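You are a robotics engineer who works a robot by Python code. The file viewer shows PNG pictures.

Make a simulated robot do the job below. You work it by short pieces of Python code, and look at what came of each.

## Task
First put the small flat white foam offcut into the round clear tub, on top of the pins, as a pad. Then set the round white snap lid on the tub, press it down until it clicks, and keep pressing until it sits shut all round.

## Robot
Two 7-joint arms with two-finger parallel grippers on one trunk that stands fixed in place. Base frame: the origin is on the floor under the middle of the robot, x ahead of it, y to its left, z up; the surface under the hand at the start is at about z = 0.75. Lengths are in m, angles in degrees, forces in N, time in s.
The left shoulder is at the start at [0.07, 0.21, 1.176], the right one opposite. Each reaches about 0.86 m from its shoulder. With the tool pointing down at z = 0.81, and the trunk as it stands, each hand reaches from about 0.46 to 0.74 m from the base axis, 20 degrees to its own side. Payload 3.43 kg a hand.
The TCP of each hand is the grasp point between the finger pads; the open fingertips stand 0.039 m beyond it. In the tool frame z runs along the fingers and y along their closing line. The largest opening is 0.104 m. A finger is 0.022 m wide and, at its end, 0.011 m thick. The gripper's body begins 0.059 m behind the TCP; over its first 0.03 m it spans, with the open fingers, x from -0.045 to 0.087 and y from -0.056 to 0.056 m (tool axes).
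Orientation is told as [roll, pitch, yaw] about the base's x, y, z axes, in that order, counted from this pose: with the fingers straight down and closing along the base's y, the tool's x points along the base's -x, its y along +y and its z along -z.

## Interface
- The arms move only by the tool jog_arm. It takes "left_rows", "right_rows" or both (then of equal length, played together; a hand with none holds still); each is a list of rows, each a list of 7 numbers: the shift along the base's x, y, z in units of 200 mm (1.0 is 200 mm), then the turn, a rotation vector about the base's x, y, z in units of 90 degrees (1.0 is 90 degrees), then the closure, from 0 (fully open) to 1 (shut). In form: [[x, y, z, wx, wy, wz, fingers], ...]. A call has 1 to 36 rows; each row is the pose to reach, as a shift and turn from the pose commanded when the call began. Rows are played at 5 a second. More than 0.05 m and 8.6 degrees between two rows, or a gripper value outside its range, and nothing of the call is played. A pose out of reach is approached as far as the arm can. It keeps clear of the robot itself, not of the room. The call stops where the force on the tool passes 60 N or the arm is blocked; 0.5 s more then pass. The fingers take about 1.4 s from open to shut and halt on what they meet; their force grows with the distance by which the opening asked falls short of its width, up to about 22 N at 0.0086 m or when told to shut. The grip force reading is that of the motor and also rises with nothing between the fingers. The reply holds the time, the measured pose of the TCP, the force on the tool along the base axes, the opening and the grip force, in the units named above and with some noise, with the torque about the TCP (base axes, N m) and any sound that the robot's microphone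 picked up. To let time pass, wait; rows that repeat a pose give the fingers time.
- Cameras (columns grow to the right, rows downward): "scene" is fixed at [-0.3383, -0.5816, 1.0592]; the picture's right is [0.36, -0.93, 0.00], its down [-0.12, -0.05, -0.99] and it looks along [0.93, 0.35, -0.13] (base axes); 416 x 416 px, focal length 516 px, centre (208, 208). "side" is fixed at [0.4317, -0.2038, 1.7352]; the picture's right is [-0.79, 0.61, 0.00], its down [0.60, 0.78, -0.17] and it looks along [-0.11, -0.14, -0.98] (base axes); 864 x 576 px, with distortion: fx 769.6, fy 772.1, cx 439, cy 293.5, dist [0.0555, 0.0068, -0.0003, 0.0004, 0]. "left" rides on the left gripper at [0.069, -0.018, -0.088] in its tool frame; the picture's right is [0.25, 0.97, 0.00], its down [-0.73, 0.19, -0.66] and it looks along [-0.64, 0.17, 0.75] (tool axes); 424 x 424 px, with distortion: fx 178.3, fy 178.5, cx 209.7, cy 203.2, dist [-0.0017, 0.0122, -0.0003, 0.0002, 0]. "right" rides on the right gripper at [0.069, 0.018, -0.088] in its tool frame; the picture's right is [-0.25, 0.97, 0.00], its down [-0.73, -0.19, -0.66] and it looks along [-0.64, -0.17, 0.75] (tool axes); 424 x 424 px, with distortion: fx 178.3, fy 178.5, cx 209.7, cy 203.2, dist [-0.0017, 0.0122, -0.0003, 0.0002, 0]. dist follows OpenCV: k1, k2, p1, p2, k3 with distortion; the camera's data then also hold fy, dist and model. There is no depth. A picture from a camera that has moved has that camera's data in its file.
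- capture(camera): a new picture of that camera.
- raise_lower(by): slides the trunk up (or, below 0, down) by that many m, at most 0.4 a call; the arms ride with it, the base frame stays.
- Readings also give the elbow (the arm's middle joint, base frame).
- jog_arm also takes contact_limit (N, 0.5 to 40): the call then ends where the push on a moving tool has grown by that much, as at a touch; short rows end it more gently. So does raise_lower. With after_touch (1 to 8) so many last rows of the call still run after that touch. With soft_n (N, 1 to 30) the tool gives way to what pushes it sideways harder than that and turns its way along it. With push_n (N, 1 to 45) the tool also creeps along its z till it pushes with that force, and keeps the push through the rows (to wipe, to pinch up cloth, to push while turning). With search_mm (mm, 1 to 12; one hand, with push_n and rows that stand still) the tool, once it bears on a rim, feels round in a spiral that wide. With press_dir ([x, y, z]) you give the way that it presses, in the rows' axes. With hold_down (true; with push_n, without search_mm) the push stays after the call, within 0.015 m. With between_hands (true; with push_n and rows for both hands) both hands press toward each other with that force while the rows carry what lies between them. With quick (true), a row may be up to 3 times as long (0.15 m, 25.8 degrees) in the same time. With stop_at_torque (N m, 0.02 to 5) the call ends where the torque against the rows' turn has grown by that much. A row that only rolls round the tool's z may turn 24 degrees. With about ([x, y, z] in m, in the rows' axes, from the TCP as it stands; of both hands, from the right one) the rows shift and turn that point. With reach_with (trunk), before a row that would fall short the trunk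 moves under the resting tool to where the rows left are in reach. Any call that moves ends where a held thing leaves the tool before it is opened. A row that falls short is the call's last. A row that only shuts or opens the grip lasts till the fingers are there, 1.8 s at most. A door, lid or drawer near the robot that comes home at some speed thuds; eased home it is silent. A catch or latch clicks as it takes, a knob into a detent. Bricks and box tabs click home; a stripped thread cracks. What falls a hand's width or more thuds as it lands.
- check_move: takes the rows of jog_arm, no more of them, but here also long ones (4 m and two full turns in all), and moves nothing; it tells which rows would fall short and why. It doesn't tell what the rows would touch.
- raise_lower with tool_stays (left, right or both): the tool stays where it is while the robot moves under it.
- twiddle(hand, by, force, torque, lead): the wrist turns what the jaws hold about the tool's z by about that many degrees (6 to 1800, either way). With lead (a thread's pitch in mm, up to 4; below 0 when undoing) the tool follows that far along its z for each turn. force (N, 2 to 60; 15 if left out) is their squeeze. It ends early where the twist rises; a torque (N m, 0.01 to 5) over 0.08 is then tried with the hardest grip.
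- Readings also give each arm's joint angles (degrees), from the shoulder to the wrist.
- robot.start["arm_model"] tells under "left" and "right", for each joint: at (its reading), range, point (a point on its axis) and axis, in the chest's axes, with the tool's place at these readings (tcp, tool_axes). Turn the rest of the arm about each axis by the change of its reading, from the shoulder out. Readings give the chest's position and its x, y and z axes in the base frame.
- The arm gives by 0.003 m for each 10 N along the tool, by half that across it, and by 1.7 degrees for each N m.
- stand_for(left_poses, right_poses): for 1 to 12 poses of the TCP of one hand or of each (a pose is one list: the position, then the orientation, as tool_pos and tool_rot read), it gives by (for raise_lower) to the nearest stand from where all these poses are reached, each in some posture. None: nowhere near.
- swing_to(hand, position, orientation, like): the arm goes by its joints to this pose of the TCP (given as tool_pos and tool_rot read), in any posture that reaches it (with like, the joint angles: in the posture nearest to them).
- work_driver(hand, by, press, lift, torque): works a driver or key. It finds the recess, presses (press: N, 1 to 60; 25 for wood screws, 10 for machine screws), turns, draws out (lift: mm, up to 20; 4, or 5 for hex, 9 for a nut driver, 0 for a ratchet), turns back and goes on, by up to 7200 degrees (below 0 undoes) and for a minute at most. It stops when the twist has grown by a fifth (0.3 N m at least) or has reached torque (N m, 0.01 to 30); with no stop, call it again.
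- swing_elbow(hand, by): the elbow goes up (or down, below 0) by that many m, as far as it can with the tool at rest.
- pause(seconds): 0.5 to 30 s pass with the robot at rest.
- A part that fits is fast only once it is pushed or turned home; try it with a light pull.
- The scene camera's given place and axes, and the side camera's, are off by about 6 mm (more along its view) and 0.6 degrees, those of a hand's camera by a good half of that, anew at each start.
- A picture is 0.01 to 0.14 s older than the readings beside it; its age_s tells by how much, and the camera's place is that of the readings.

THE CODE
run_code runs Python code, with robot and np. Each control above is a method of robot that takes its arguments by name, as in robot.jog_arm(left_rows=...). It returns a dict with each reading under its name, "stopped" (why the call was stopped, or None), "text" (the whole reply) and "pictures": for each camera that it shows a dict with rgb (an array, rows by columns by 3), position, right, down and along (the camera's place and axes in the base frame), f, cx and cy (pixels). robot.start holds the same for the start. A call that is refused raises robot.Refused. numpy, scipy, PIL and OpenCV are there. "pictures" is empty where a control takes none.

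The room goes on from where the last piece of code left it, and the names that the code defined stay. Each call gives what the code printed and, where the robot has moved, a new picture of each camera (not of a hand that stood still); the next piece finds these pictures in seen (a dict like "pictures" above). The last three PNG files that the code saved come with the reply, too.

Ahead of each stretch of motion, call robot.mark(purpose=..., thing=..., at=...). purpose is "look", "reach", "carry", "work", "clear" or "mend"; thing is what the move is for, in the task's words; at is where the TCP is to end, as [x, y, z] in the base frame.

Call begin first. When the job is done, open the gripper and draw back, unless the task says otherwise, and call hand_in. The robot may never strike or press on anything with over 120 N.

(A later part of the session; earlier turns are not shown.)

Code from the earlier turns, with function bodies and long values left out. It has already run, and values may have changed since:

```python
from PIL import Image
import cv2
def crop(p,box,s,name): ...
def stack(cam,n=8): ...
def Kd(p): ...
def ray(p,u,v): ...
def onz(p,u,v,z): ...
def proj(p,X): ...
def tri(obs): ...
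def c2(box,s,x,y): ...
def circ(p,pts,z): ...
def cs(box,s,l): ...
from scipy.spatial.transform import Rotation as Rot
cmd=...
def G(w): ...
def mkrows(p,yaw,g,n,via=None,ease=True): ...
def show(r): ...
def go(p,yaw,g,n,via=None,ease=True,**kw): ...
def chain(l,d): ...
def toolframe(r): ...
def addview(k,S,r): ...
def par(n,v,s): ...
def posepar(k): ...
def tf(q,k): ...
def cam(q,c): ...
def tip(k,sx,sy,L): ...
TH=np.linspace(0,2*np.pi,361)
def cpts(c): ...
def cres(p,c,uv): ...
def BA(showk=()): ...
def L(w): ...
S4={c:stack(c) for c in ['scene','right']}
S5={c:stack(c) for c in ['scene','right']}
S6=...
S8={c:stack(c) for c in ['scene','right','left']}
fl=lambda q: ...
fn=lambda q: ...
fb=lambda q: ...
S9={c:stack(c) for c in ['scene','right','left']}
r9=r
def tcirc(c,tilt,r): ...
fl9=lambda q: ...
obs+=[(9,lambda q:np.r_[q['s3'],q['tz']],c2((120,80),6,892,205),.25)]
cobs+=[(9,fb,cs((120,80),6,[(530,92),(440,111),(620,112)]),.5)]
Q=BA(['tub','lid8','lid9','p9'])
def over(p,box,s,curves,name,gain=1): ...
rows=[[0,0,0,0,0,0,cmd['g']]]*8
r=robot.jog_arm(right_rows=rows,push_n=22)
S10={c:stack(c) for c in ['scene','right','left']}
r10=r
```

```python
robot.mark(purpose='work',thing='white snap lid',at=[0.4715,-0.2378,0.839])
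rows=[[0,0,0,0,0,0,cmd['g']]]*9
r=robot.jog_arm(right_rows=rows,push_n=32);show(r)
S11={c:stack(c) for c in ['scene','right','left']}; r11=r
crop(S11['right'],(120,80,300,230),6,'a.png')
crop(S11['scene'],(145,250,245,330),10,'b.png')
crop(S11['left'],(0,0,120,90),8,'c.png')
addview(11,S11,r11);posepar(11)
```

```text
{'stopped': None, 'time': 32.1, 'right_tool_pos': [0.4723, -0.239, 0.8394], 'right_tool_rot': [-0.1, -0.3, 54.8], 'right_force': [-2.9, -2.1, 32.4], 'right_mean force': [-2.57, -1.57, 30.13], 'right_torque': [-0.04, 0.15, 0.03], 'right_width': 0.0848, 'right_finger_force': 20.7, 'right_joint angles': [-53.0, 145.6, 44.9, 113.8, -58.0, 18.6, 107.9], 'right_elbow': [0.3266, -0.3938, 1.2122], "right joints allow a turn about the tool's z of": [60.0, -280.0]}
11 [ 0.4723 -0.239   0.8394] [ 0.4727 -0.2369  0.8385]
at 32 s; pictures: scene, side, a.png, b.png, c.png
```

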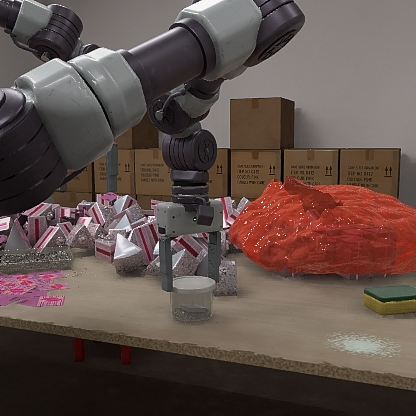

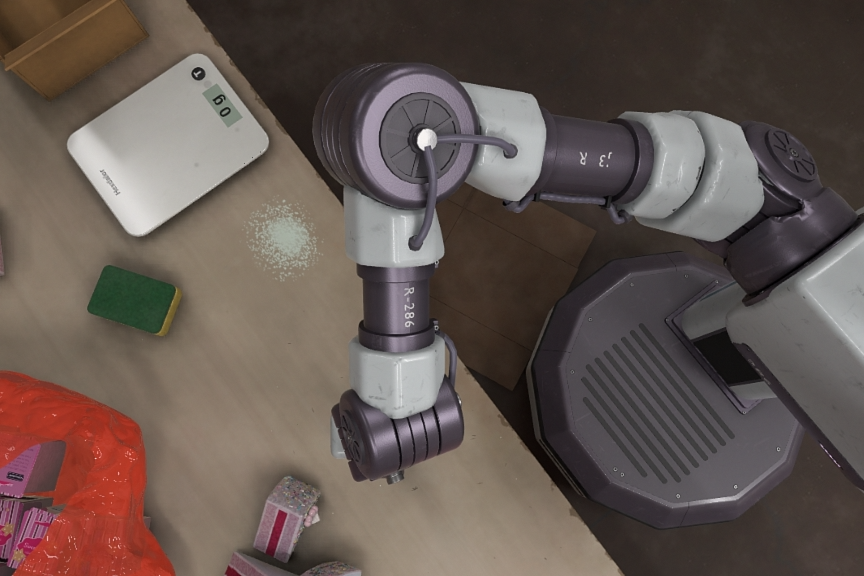

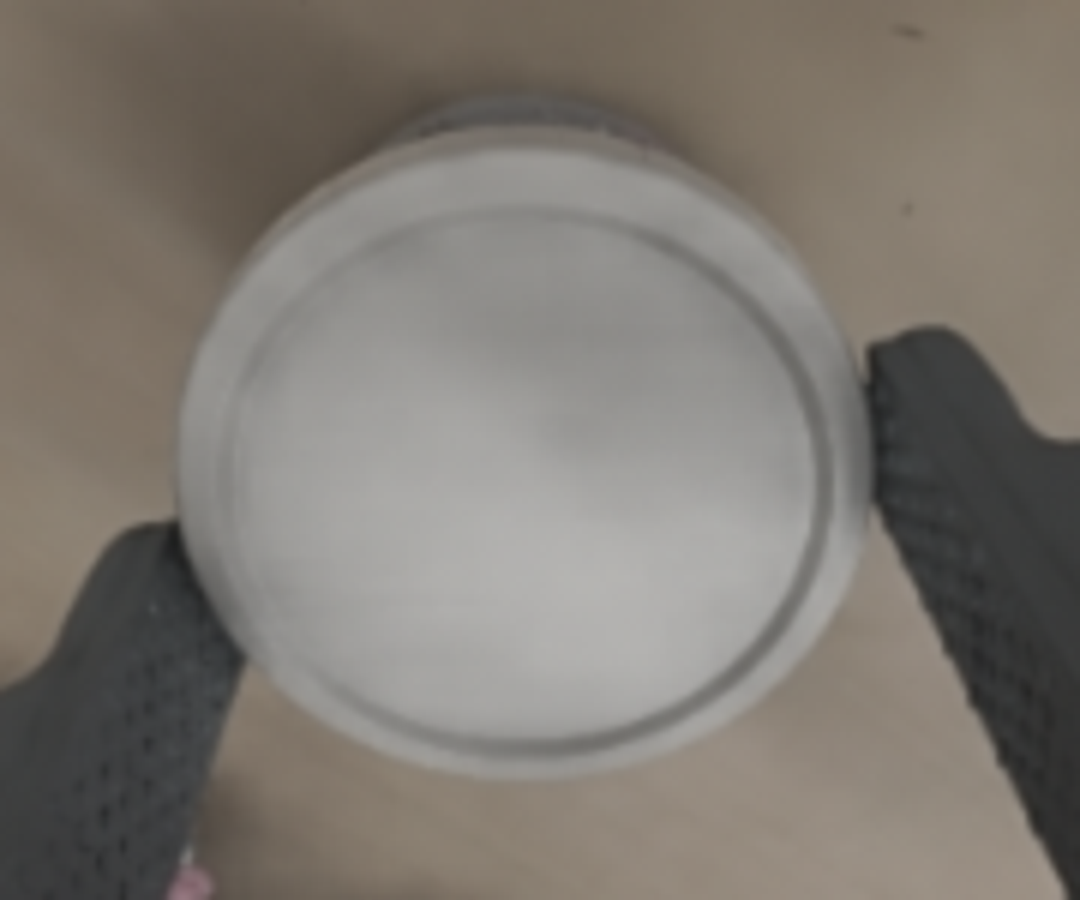

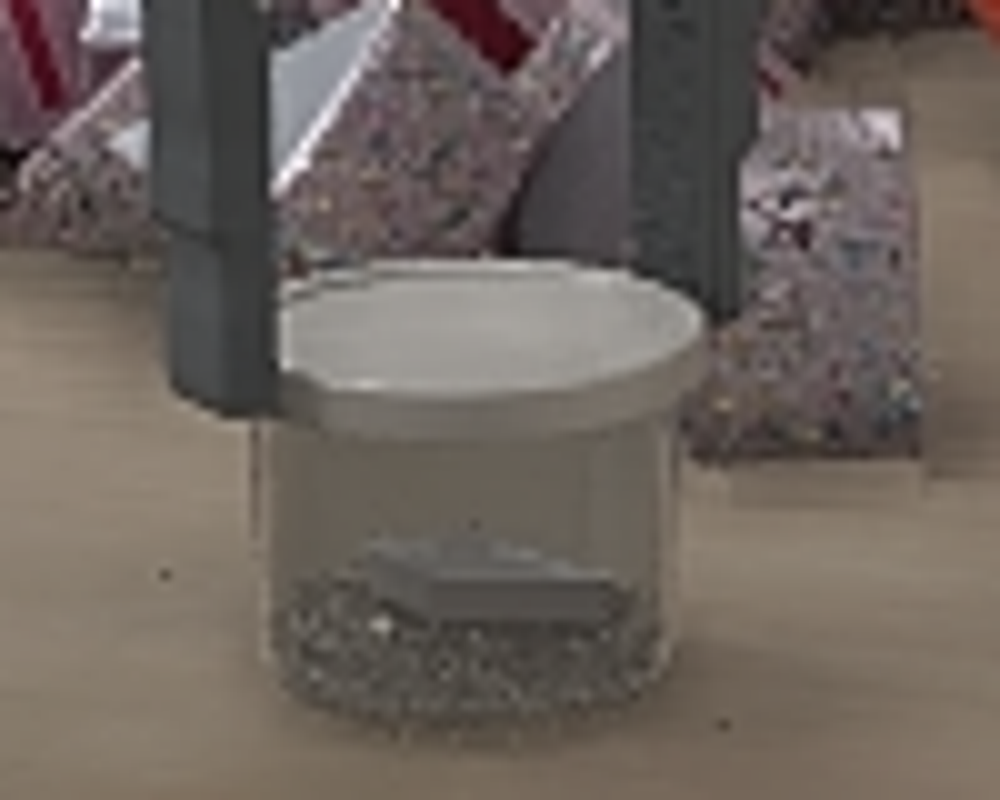

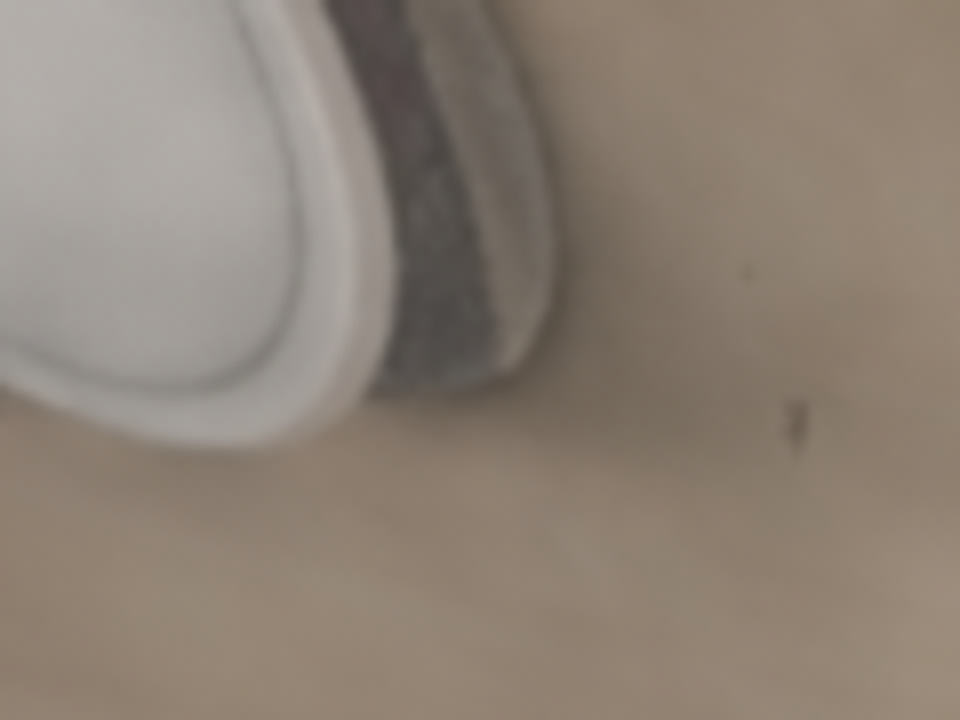

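```python
par('lid11',[0.4713,-0.238,0.809,0,0],1)
fl11=lambda q:tcirc(q['lid11'][:3],q['lid11'][3:],q['lid'][3])
cobs.append((11,fl11,cs((120,80),6,[(176,465),(198,360),(260,263),(400,173),(525,148),(660,176),(800,281),(851,372),(869,465),(843,580),(762,688),(640,760),(520,780),(400,758),(300,703),(213,597)]),.4))
cobs.append(('scene',fl11,cs((145,250),10,[(707,322),(490,258),(600,267),(370,263),(290,283),(450,396),(560,387),(650,364),(290,374)]),.4))
obs+=[(11,lambda q:np.r_[q['s3'],q['tz']],c2((120,80),6,908,208),.25)]
Q=BA(['tub','lid11'])
print(Q['lid11'][:3]-Q['tub'][:3],np.degrees(Q['lid11'][3:]))
print(r11['text'])
```

```text
rms 0.6805679204254875 max 2.856298477655956
tub [ 0.4711 -0.2383  0.8071  0.0388] [0.0005 0.0004 0.0008 0.0002]
lid11 [ 0.4723 -0.2383  0.8093 -0.003  -0.0136] [0.0005 0.0005 0.0008 0.0076 0.0069]
[0.0013 0.     0.0022] [-0.174  -0.7816]
time: 32.1
left_tool_pos: [0.5128, -0.0022, 0.9981]
left_tool_rot: [0.1, 0.0, 0.1]
left_force: [-0.7, 0.0, -1.0]
left_mean force: [0.07, 0.07, -0.14]
left_torque: [-0.02, -0.01, 0.04]
left_width: 0.1041
left_finger_force: 0.0
left_joint angles: [144.3, -6.5, -140.8, 86.5, -33.0, 56.8, -172.3]
left_elbow: [0.2934, 0.1513, 1.3164]
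right_tool_pos: [0.4723, -0.239, 0.8394]
right_tool_rot: [-0.1, -0.3, 54.8]
right_force: [-2.9, -2.1, 32.4]
right_mean force: [-2.57, -1.57, 30.13]
right_torque: [-0.04, 0.15, 0.03]
right_width: 0.0848
right_finger_force: 20.7
right_joint angles: [-53.0, 145.6, 44.9, 113.8, -58.0, 18.6, 107.9]
right_elbow: [0.3266, -0.3938, 1.2122]
right joints allow a turn about the tool's z of: [60.0, -280.0]
trunk travel left (down, up): [-0.541, 0.399]
chest position: [0.0018, 0.0, 1.0463]
chest axes: [[1.0, 0.0001, -0.0008], [-0.0001, 1.0, 0.0001], [0.0008, -0.0001, 1.0]]
at 32 s; pictures: none, as the robot has not moved
```

```python
robot.mark(purpose='work',thing='white snap lid',at=[0.4715,-0.238,0.844])
rows=[[0,0,d/0.2,0,0,0,cmd['g']] for d in [0.003,0.007,0.0105,0.013,0.0145]]
r=robot.jog_arm(right_rows=rows);show(r)
S12={c:stack(c) for c in ['scene','right']}; r12=r
crop(S12['right'],(120,80,300,230),6,'a.png')
crop(S12['scene'],(145,250,245,330),10,'b.png')
print(S12['right']['position']-S11['right']['position'])
```

```text
{'stopped': None, 'time': 33.6, 'right_tool_pos': [0.4693, -0.2381, 0.841], 'right_tool_rot': [0.1, -0.2, 54.8], 'right_force': [0.1, -1.0, 0.5], 'right_torque': [-0.02, 0.0, 0.01], 'right_width': 0.0848, 'right_finger_force': 20.6, 'right_joint angles': [-52.3, 145.4, 44.8, 114.6, -58.0, 18.8, 108.4], 'right_elbow': [0.3249, -0.3944, 1.2134], "right joints allow a turn about the tool's z of": [60.0, -280.0]}
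[-0.0004 -0.001   0.0021]
at 34 s; pictures: scene, side, a.png, b.png
```

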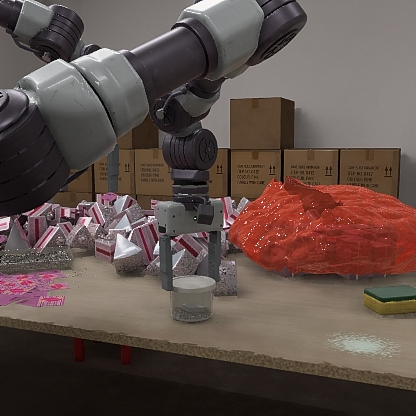

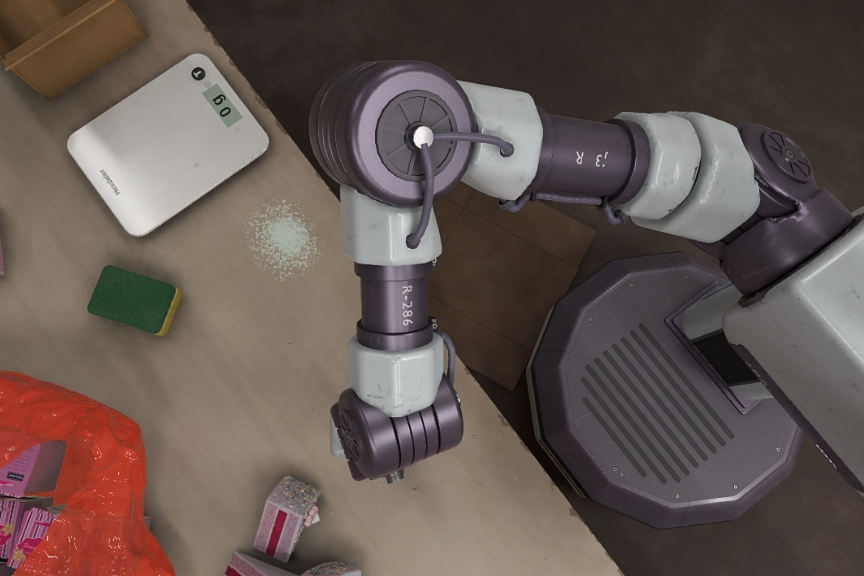

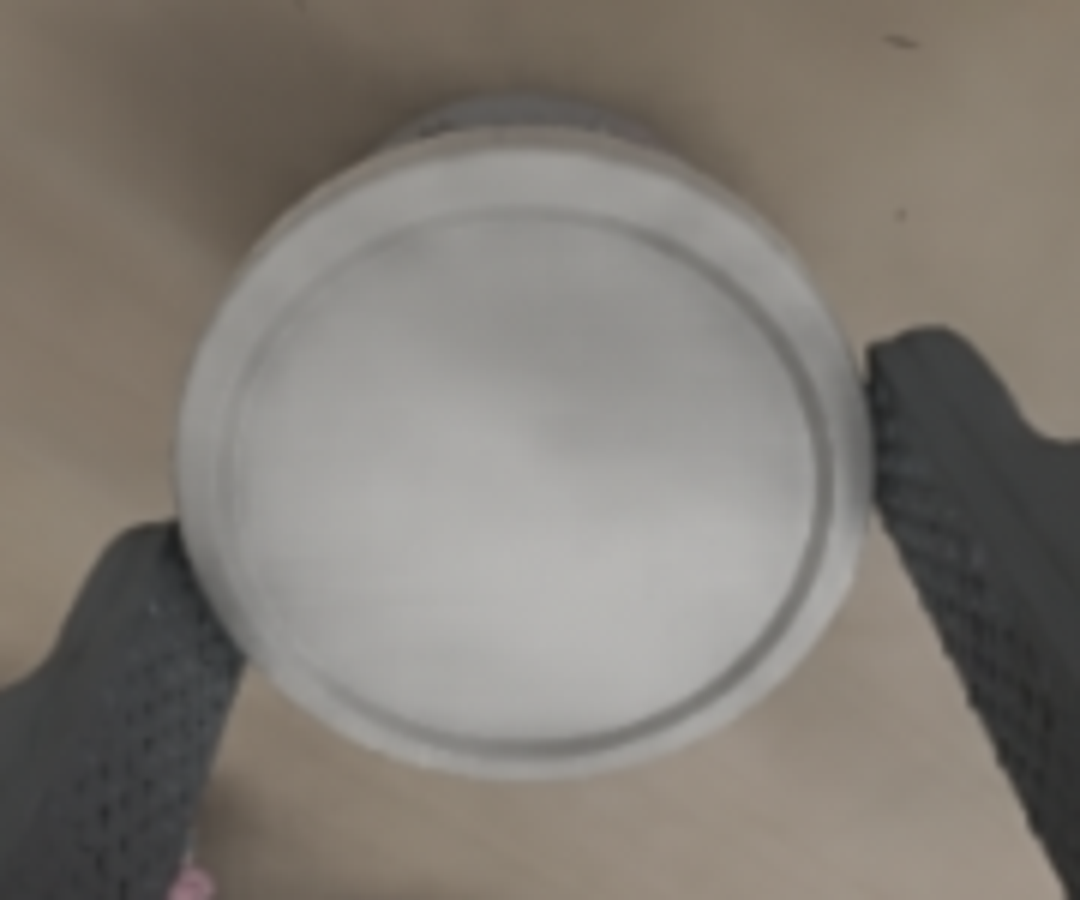

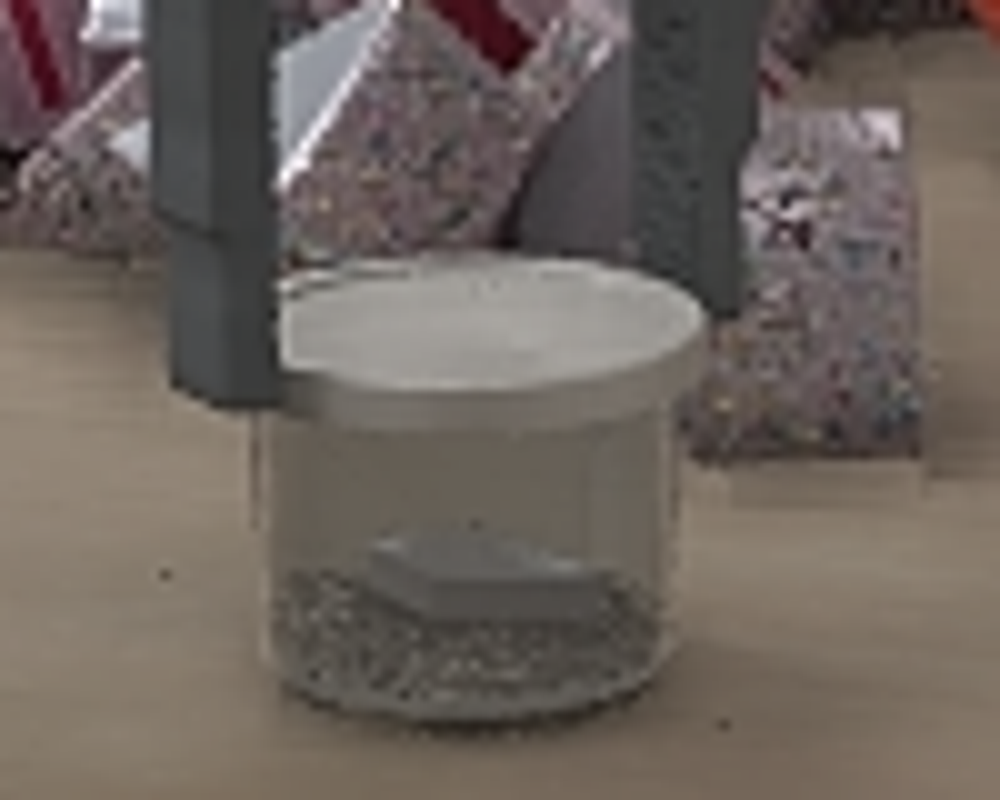

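```python
rows=[[0,0,d/0.2,0,0,0,cmd['g']] for d in [0.002,0.004]]
r=robot.jog_arm(right_rows=rows);show(r)
S13={c:stack(c) for c in ['scene','right']}; r13=r
crop(np.hstack([S['scene']['rgb'][260:330,155:225] for S in(S11,S13)]),(0,0,140,70),9,'b.png')
```

```text
{'stopped': None, 'time': 34.8, 'right_tool_pos': [0.4706, -0.2383, 0.8456], 'right_tool_rot': [0.0, -0.2, 54.9], 'right_force': [0.6, 0.1, -0.8], 'right_torque': [-0.01, 0.01, 0.02], 'right_width': 0.0848, 'right_finger_force': 21.1, 'right_joint angles': [-51.8, 145.5, 44.9, 114.5, -58.2, 19.3, 108.3], 'right_elbow': [0.3272, -0.3938, 1.2147], "right joints allow a turn about the tool's z of": [60.0, -280.0]}
at 35 s; pictures: scene, right, side, b.png
```

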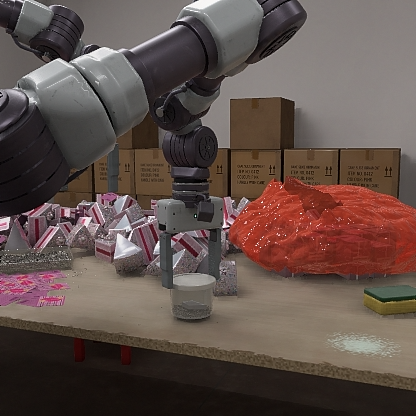

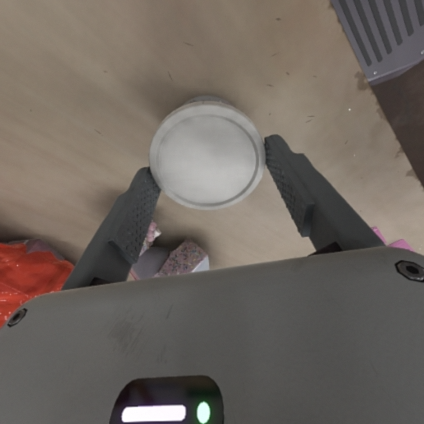

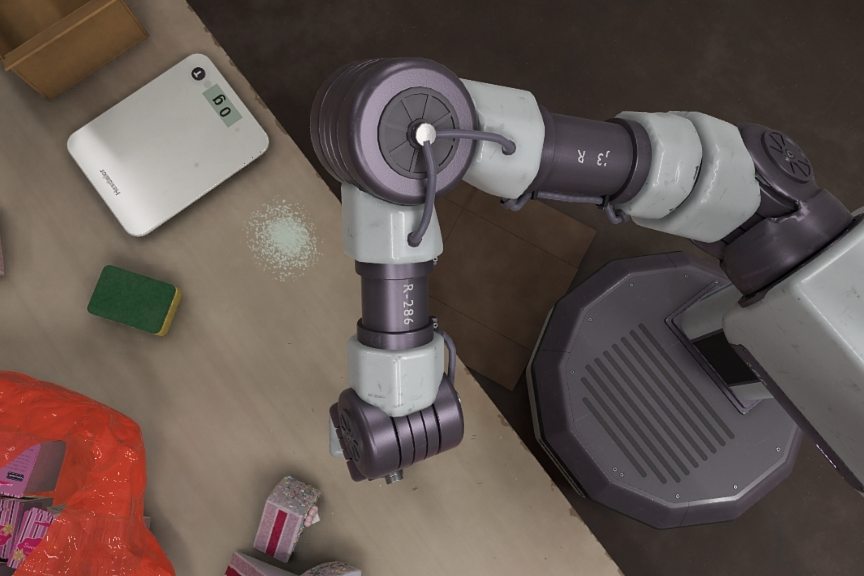

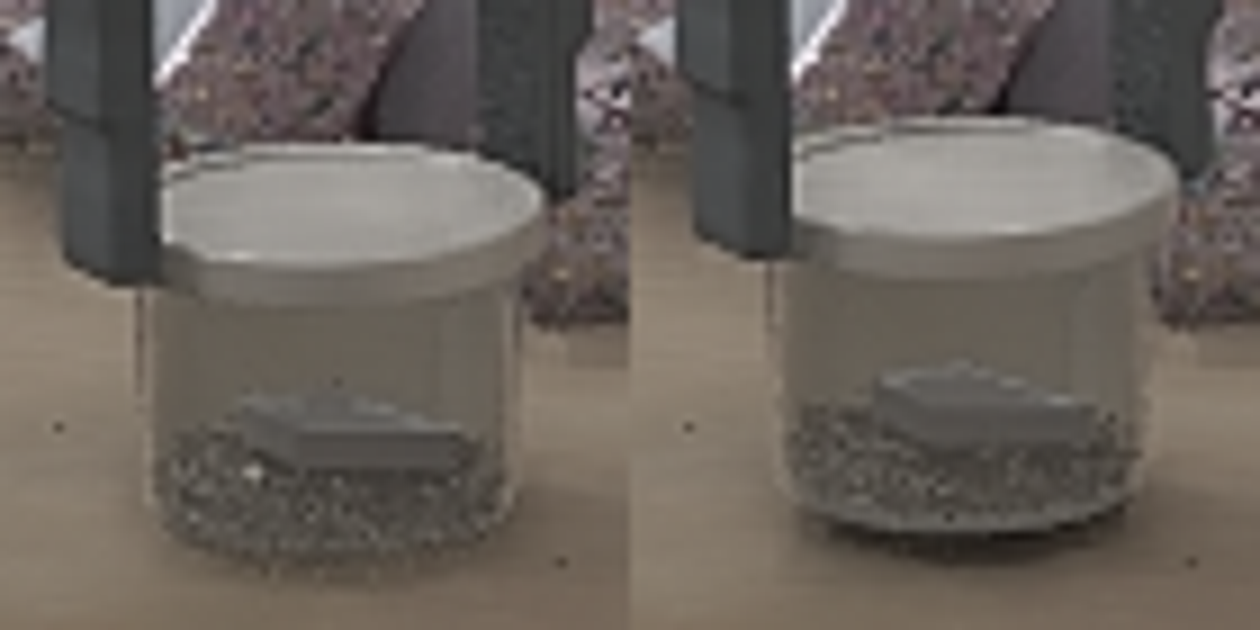

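```python
robot.mark(purpose='carry',thing='round clear tub with its lid',at=[0.471,-0.238,0.8395])
r=robot.jog_arm(right_rows=[[0,0,-d/0.2,0,0,0,cmd['g']] for d in [0.0025,0.0045,0.0058]]);show(r)
robot.mark(purpose='clear',thing='white snap lid',at=[0.44,-0.33,0.95])
r=robot.jog_arm(right_rows=[[0,0,0,0,0,0,0]]);show(r)
cmd.update(p=np.array([0.471,-0.238,0.8395]),g=0.)
if r['right_width']>0.1:
    r=go([0.44,-0.33,0.95],55,0.,9,via=[[0.471,-0.238,0.90],[0.471,-0.238,0.94]])
S14={c:stack(c) for c in ['scene','side','left']}
crop(S14['scene'],(145,250,245,330),10,'b.png')
crop(S14['side'],(320,360,460,490),7,'c.png')
```

```text
{'stopped': None, 'time': 36.0, 'right_tool_pos': [0.4712, -0.2394, 0.8392], 'right_tool_rot': [0.1, -0.3, 54.8], 'right_force': [-1.5, 0.0, 1.9], 'right_torque': [-0.01, 0.02, 0.04], 'right_width': 0.0848, 'right_finger_force': 20.7, 'right_joint angles': [-52.4, 145.5, 44.7, 114.5, -57.9, 18.6, 108.3], 'right_elbow': [0.3256, -0.3939, 1.2134], "right joints allow a turn about the tool's z of": [60.0, -280.0]}
{'stopped': None, 'time': 36.7, 'right_tool_pos': [0.4716, -0.2399, 0.8386], 'right_tool_rot': [0.2, -0.3, 54.8], 'right_force': [-0.3, -0.1, -0.1], 'right_mean force': [-0.07, 0.18, 0.33], 'right_torque': [0.0, 0.0, 0.02], 'right_width': 0.1038, 'right_finger_force': 0.1, 'right_joint angles': [-52.5, 145.4, 44.6, 114.4, -57.8, 18.7, 108.2], 'right_elbow': [0.3256, -0.3939, 1.2134], "right joints allow a turn about the tool's z of": [60.0, -280.0]}
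{'stopped': None, 'time': 39.0, 'right_tool_pos': [0.4408, -0.3298, 0.9498], 'right_tool_rot': [0.1, -0.3, 54.9], 'right_force': [-0.4, -0.3, -0.7], 'right_torque': [0.01, 0.0, 0.02], 'right_width': 0.1038, 'right_finger_force': 0.0, 'right_joint angles': [-33.0, 134.5, 40.9, 112.9, -72.6, 32.2, 90.9], 'right_elbow': [0.2314, -0.4505, 1.2545], "right joints allow a turn about the tool's z of": [80.0, -260.0]}
at 39 s; pictures: scene, right, side, b.png, c.png
```

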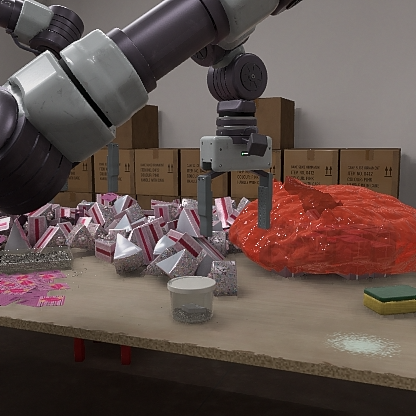

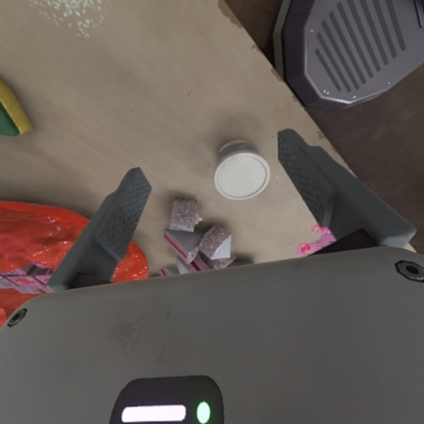

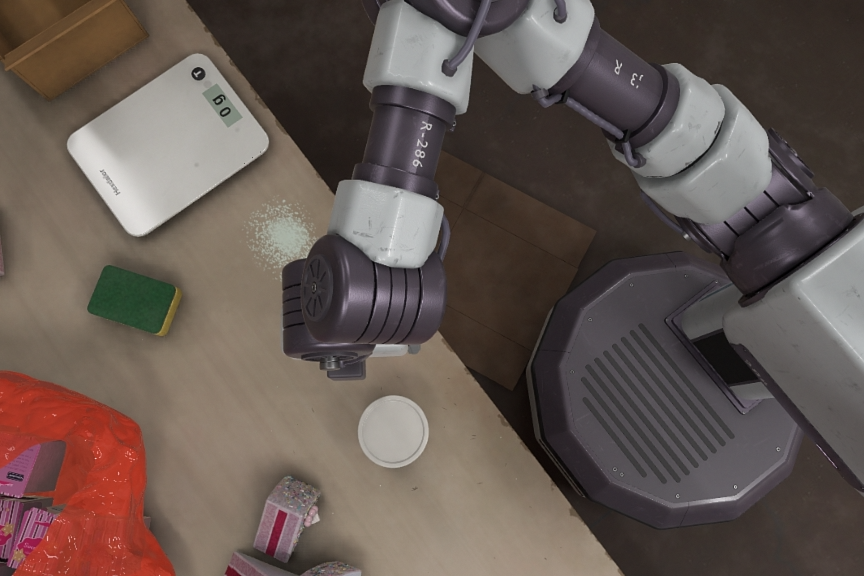

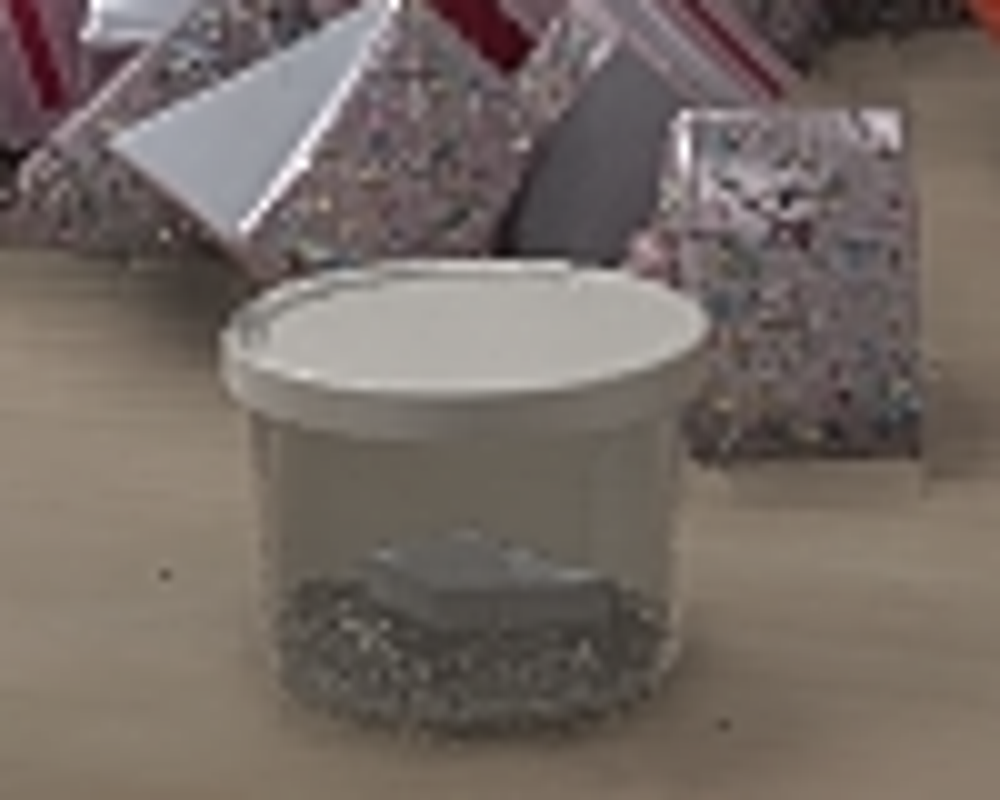

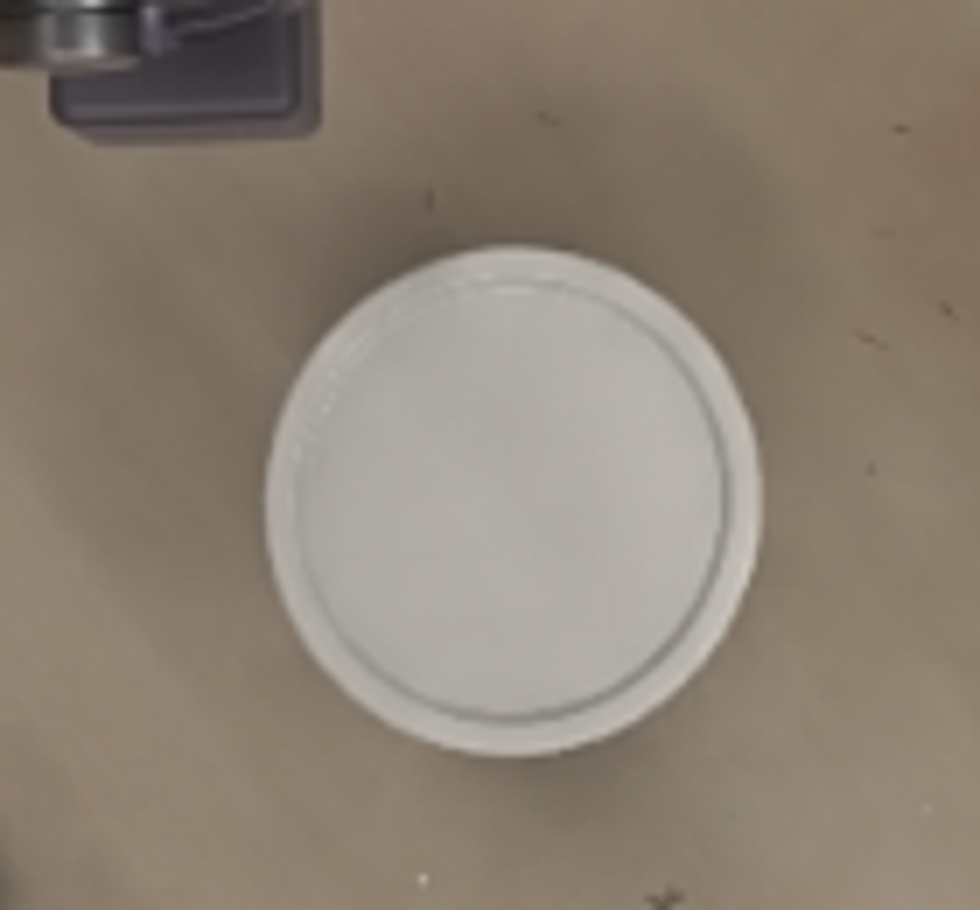

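```python
S14['scene']=stack('scene',24);S14['right']=stack('right');addview(14,S14,r);posepar(14)
par('lid14',[0.4713,-0.238,0.809,0,0],1)
fl14=lambda q:tcirc(q['lid14'][:3],q['lid14'][3:],q['lid'][3])
cobs.append(('side',fl14,cs((320,360),7,[(265,500),(515,244),(764,500),(515,757),(338,320),(690,320),(690,682),(338,680)]),.4))
cobs.append(('scene',fl14,cs((145,250),10,[(712,325),(490,258),(600,266),(370,263),(290,282),(450,398),(560,390),(650,367),(290,378),(221,340)]),.4))
Q=BA(['tub','lid14']);print(np.degrees(Q['lid14'][3:]))
c=Q['lid14'][:3];rl=Q['lid'][3];C=cam(Q,'scene')
over(S14['scene'],(160,265,225,330),16,[proj(C,tcirc(c,[0,0],rl)),proj(C,tcirc(c-[0,0,0.0085],[0,0],rl))],'a.png',2)
C=cam(Q,14)
over(S14['right'],(200,130,285,210),12,[proj(C,tcirc(c,[0,0],rl))],'b.png',1.5)
C=cam(Q,'scene')
over(S8['scene'],(160,258,225,323),16,[proj(C,tcirc(Q['lid8'],[0,0],rl)),proj(C,tcirc(Q['lid8']-[0,0,0.0085],[0,0],rl))],'c.png',2)
```

```text
14 [ 0.4408 -0.3298  0.9498] [ 0.4423 -0.3291  0.9485]
rms 0.6730677472415167 max 2.859511815909472
tub [ 0.471  -0.2383  0.8071  0.0388] [0.0005 0.0004 0.0008 0.0002]
lid14 [ 0.47   -0.2394  0.8099 -0.0022 -0.0151] [0.0006 0.0005 0.0008 0.0111 0.0094]
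[-0.1268 -0.8655]
at 42 s; pictures: a.png, b.png, c.png
```

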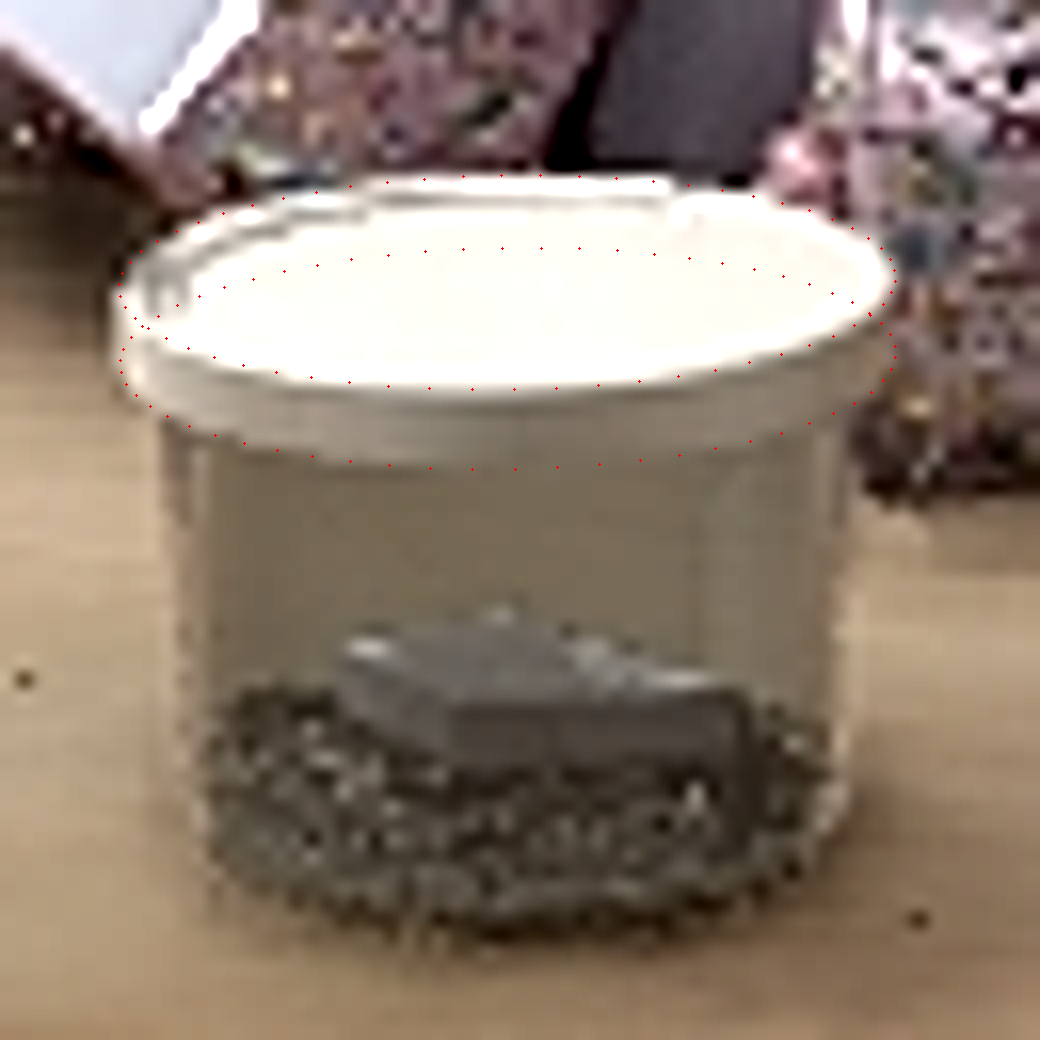

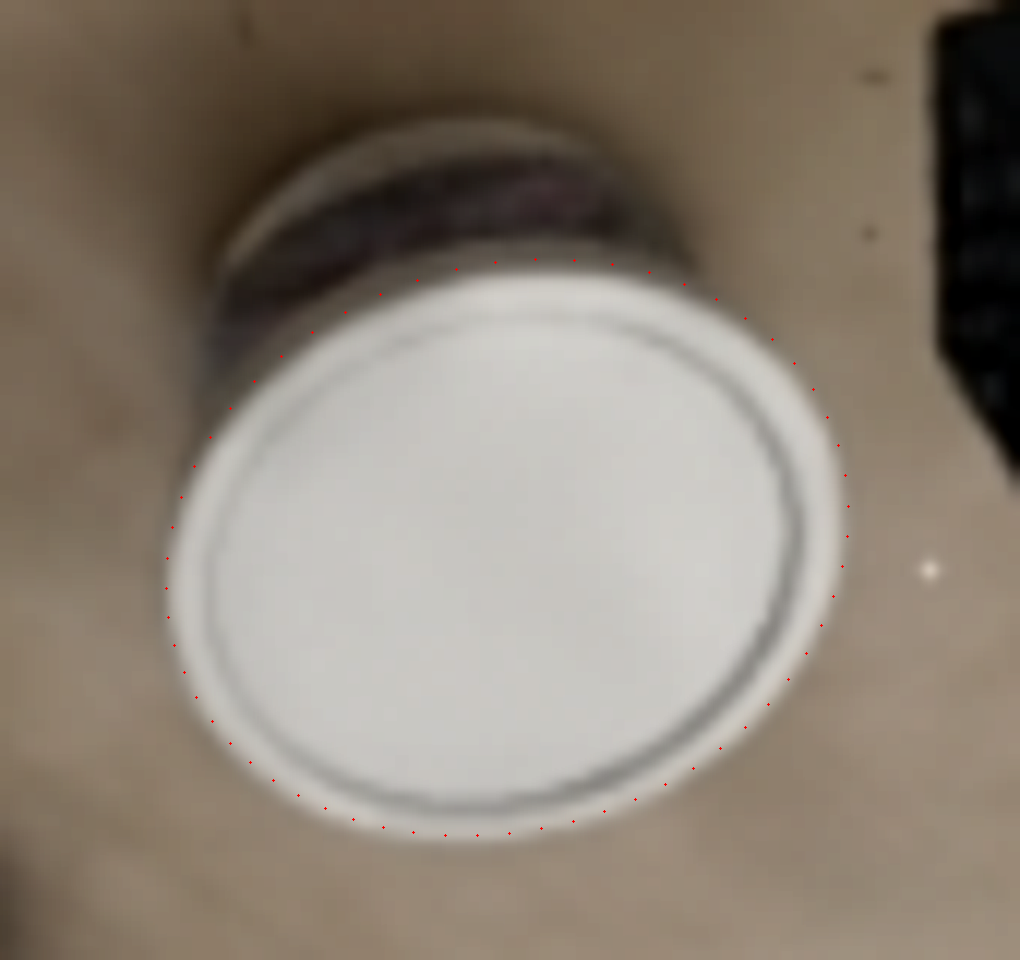

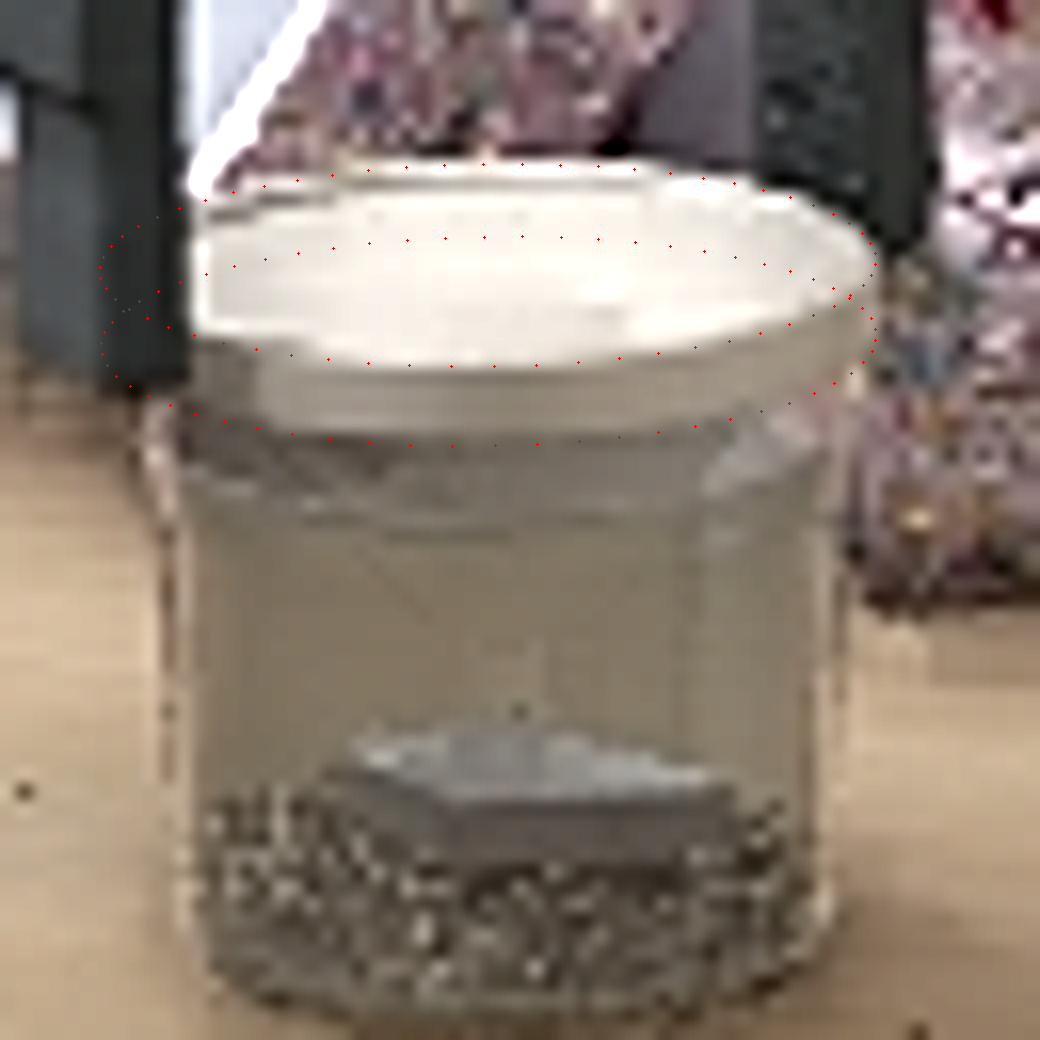

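```python
import time
time.sleep(2)
S15={c:stack(c,12) for c in ['scene','side','right']}
for c,n in[('scene','a'),('side','b'),('right','c')]:
    a=S15[c]['rgb'].astype(float);b=S14[c]['rgb'].astype(float)
    d=np.abs(a-b*a.mean()/b.mean());print(c,d.max())
    im=Image.fromarray(np.clip(d*8+a*0.2,0,255).astype(np.uint8))
    (im if c=='side' else im.resize((im.width*2,im.height*2))).save(n+'.png')
```

```text
scene 45.003580373410585
side 87.003449399945
right 33.627287441348955
at 46 s; pictures: a.png, b.png, c.png
```

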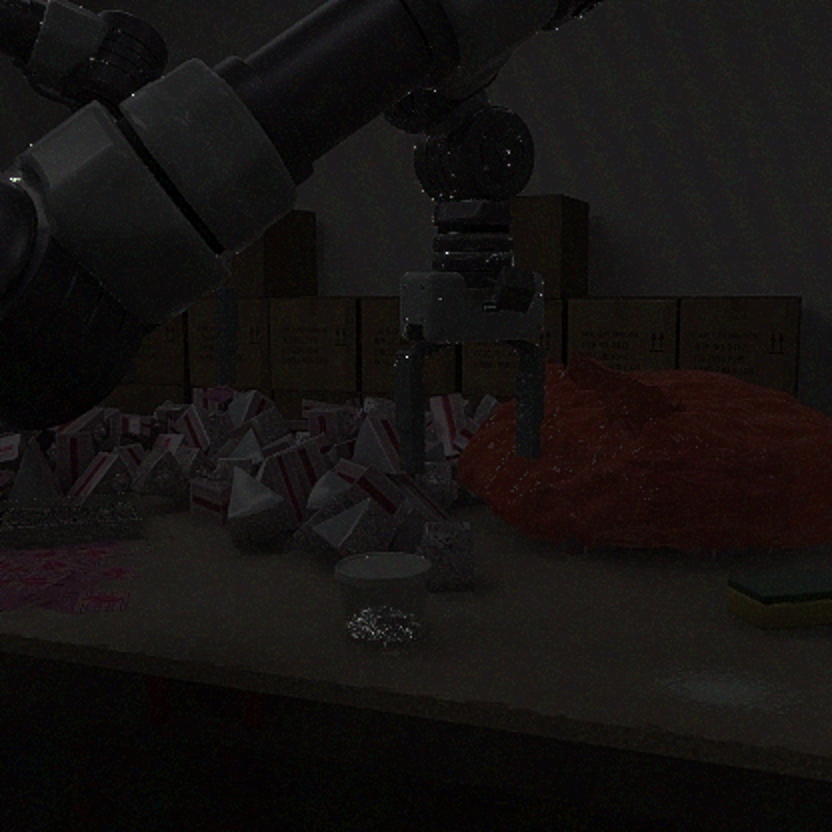

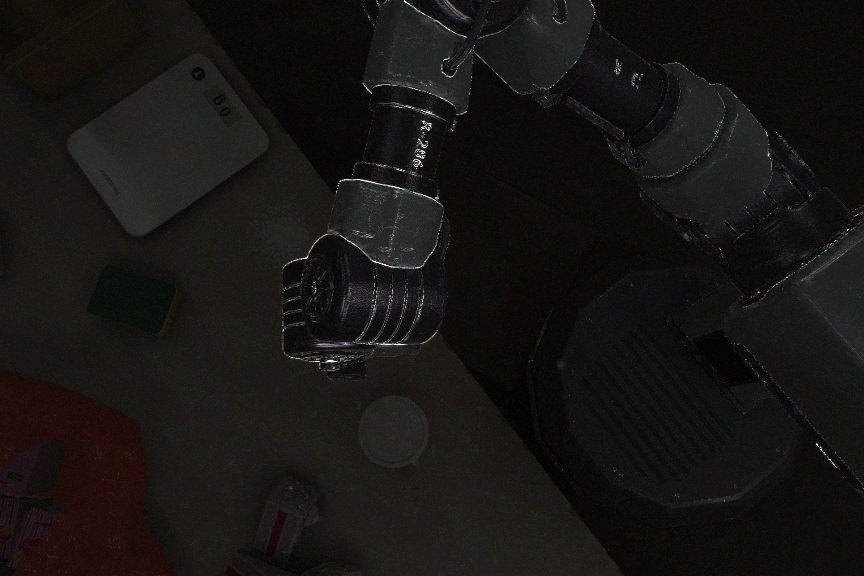

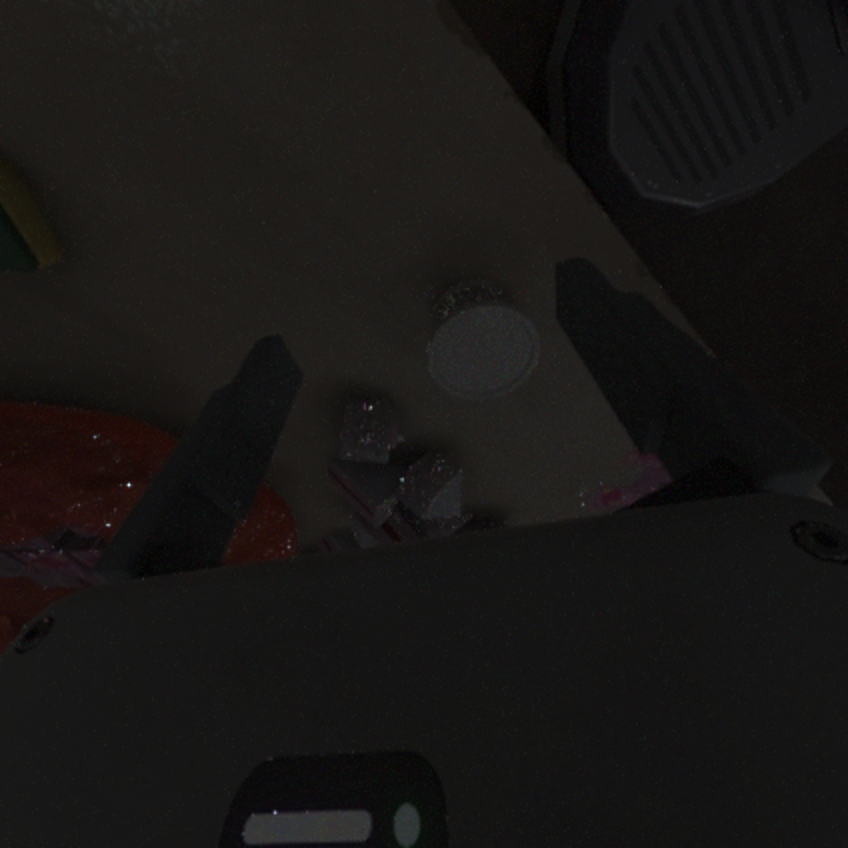

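Request:
hand_in()

```text
Handed in.
```

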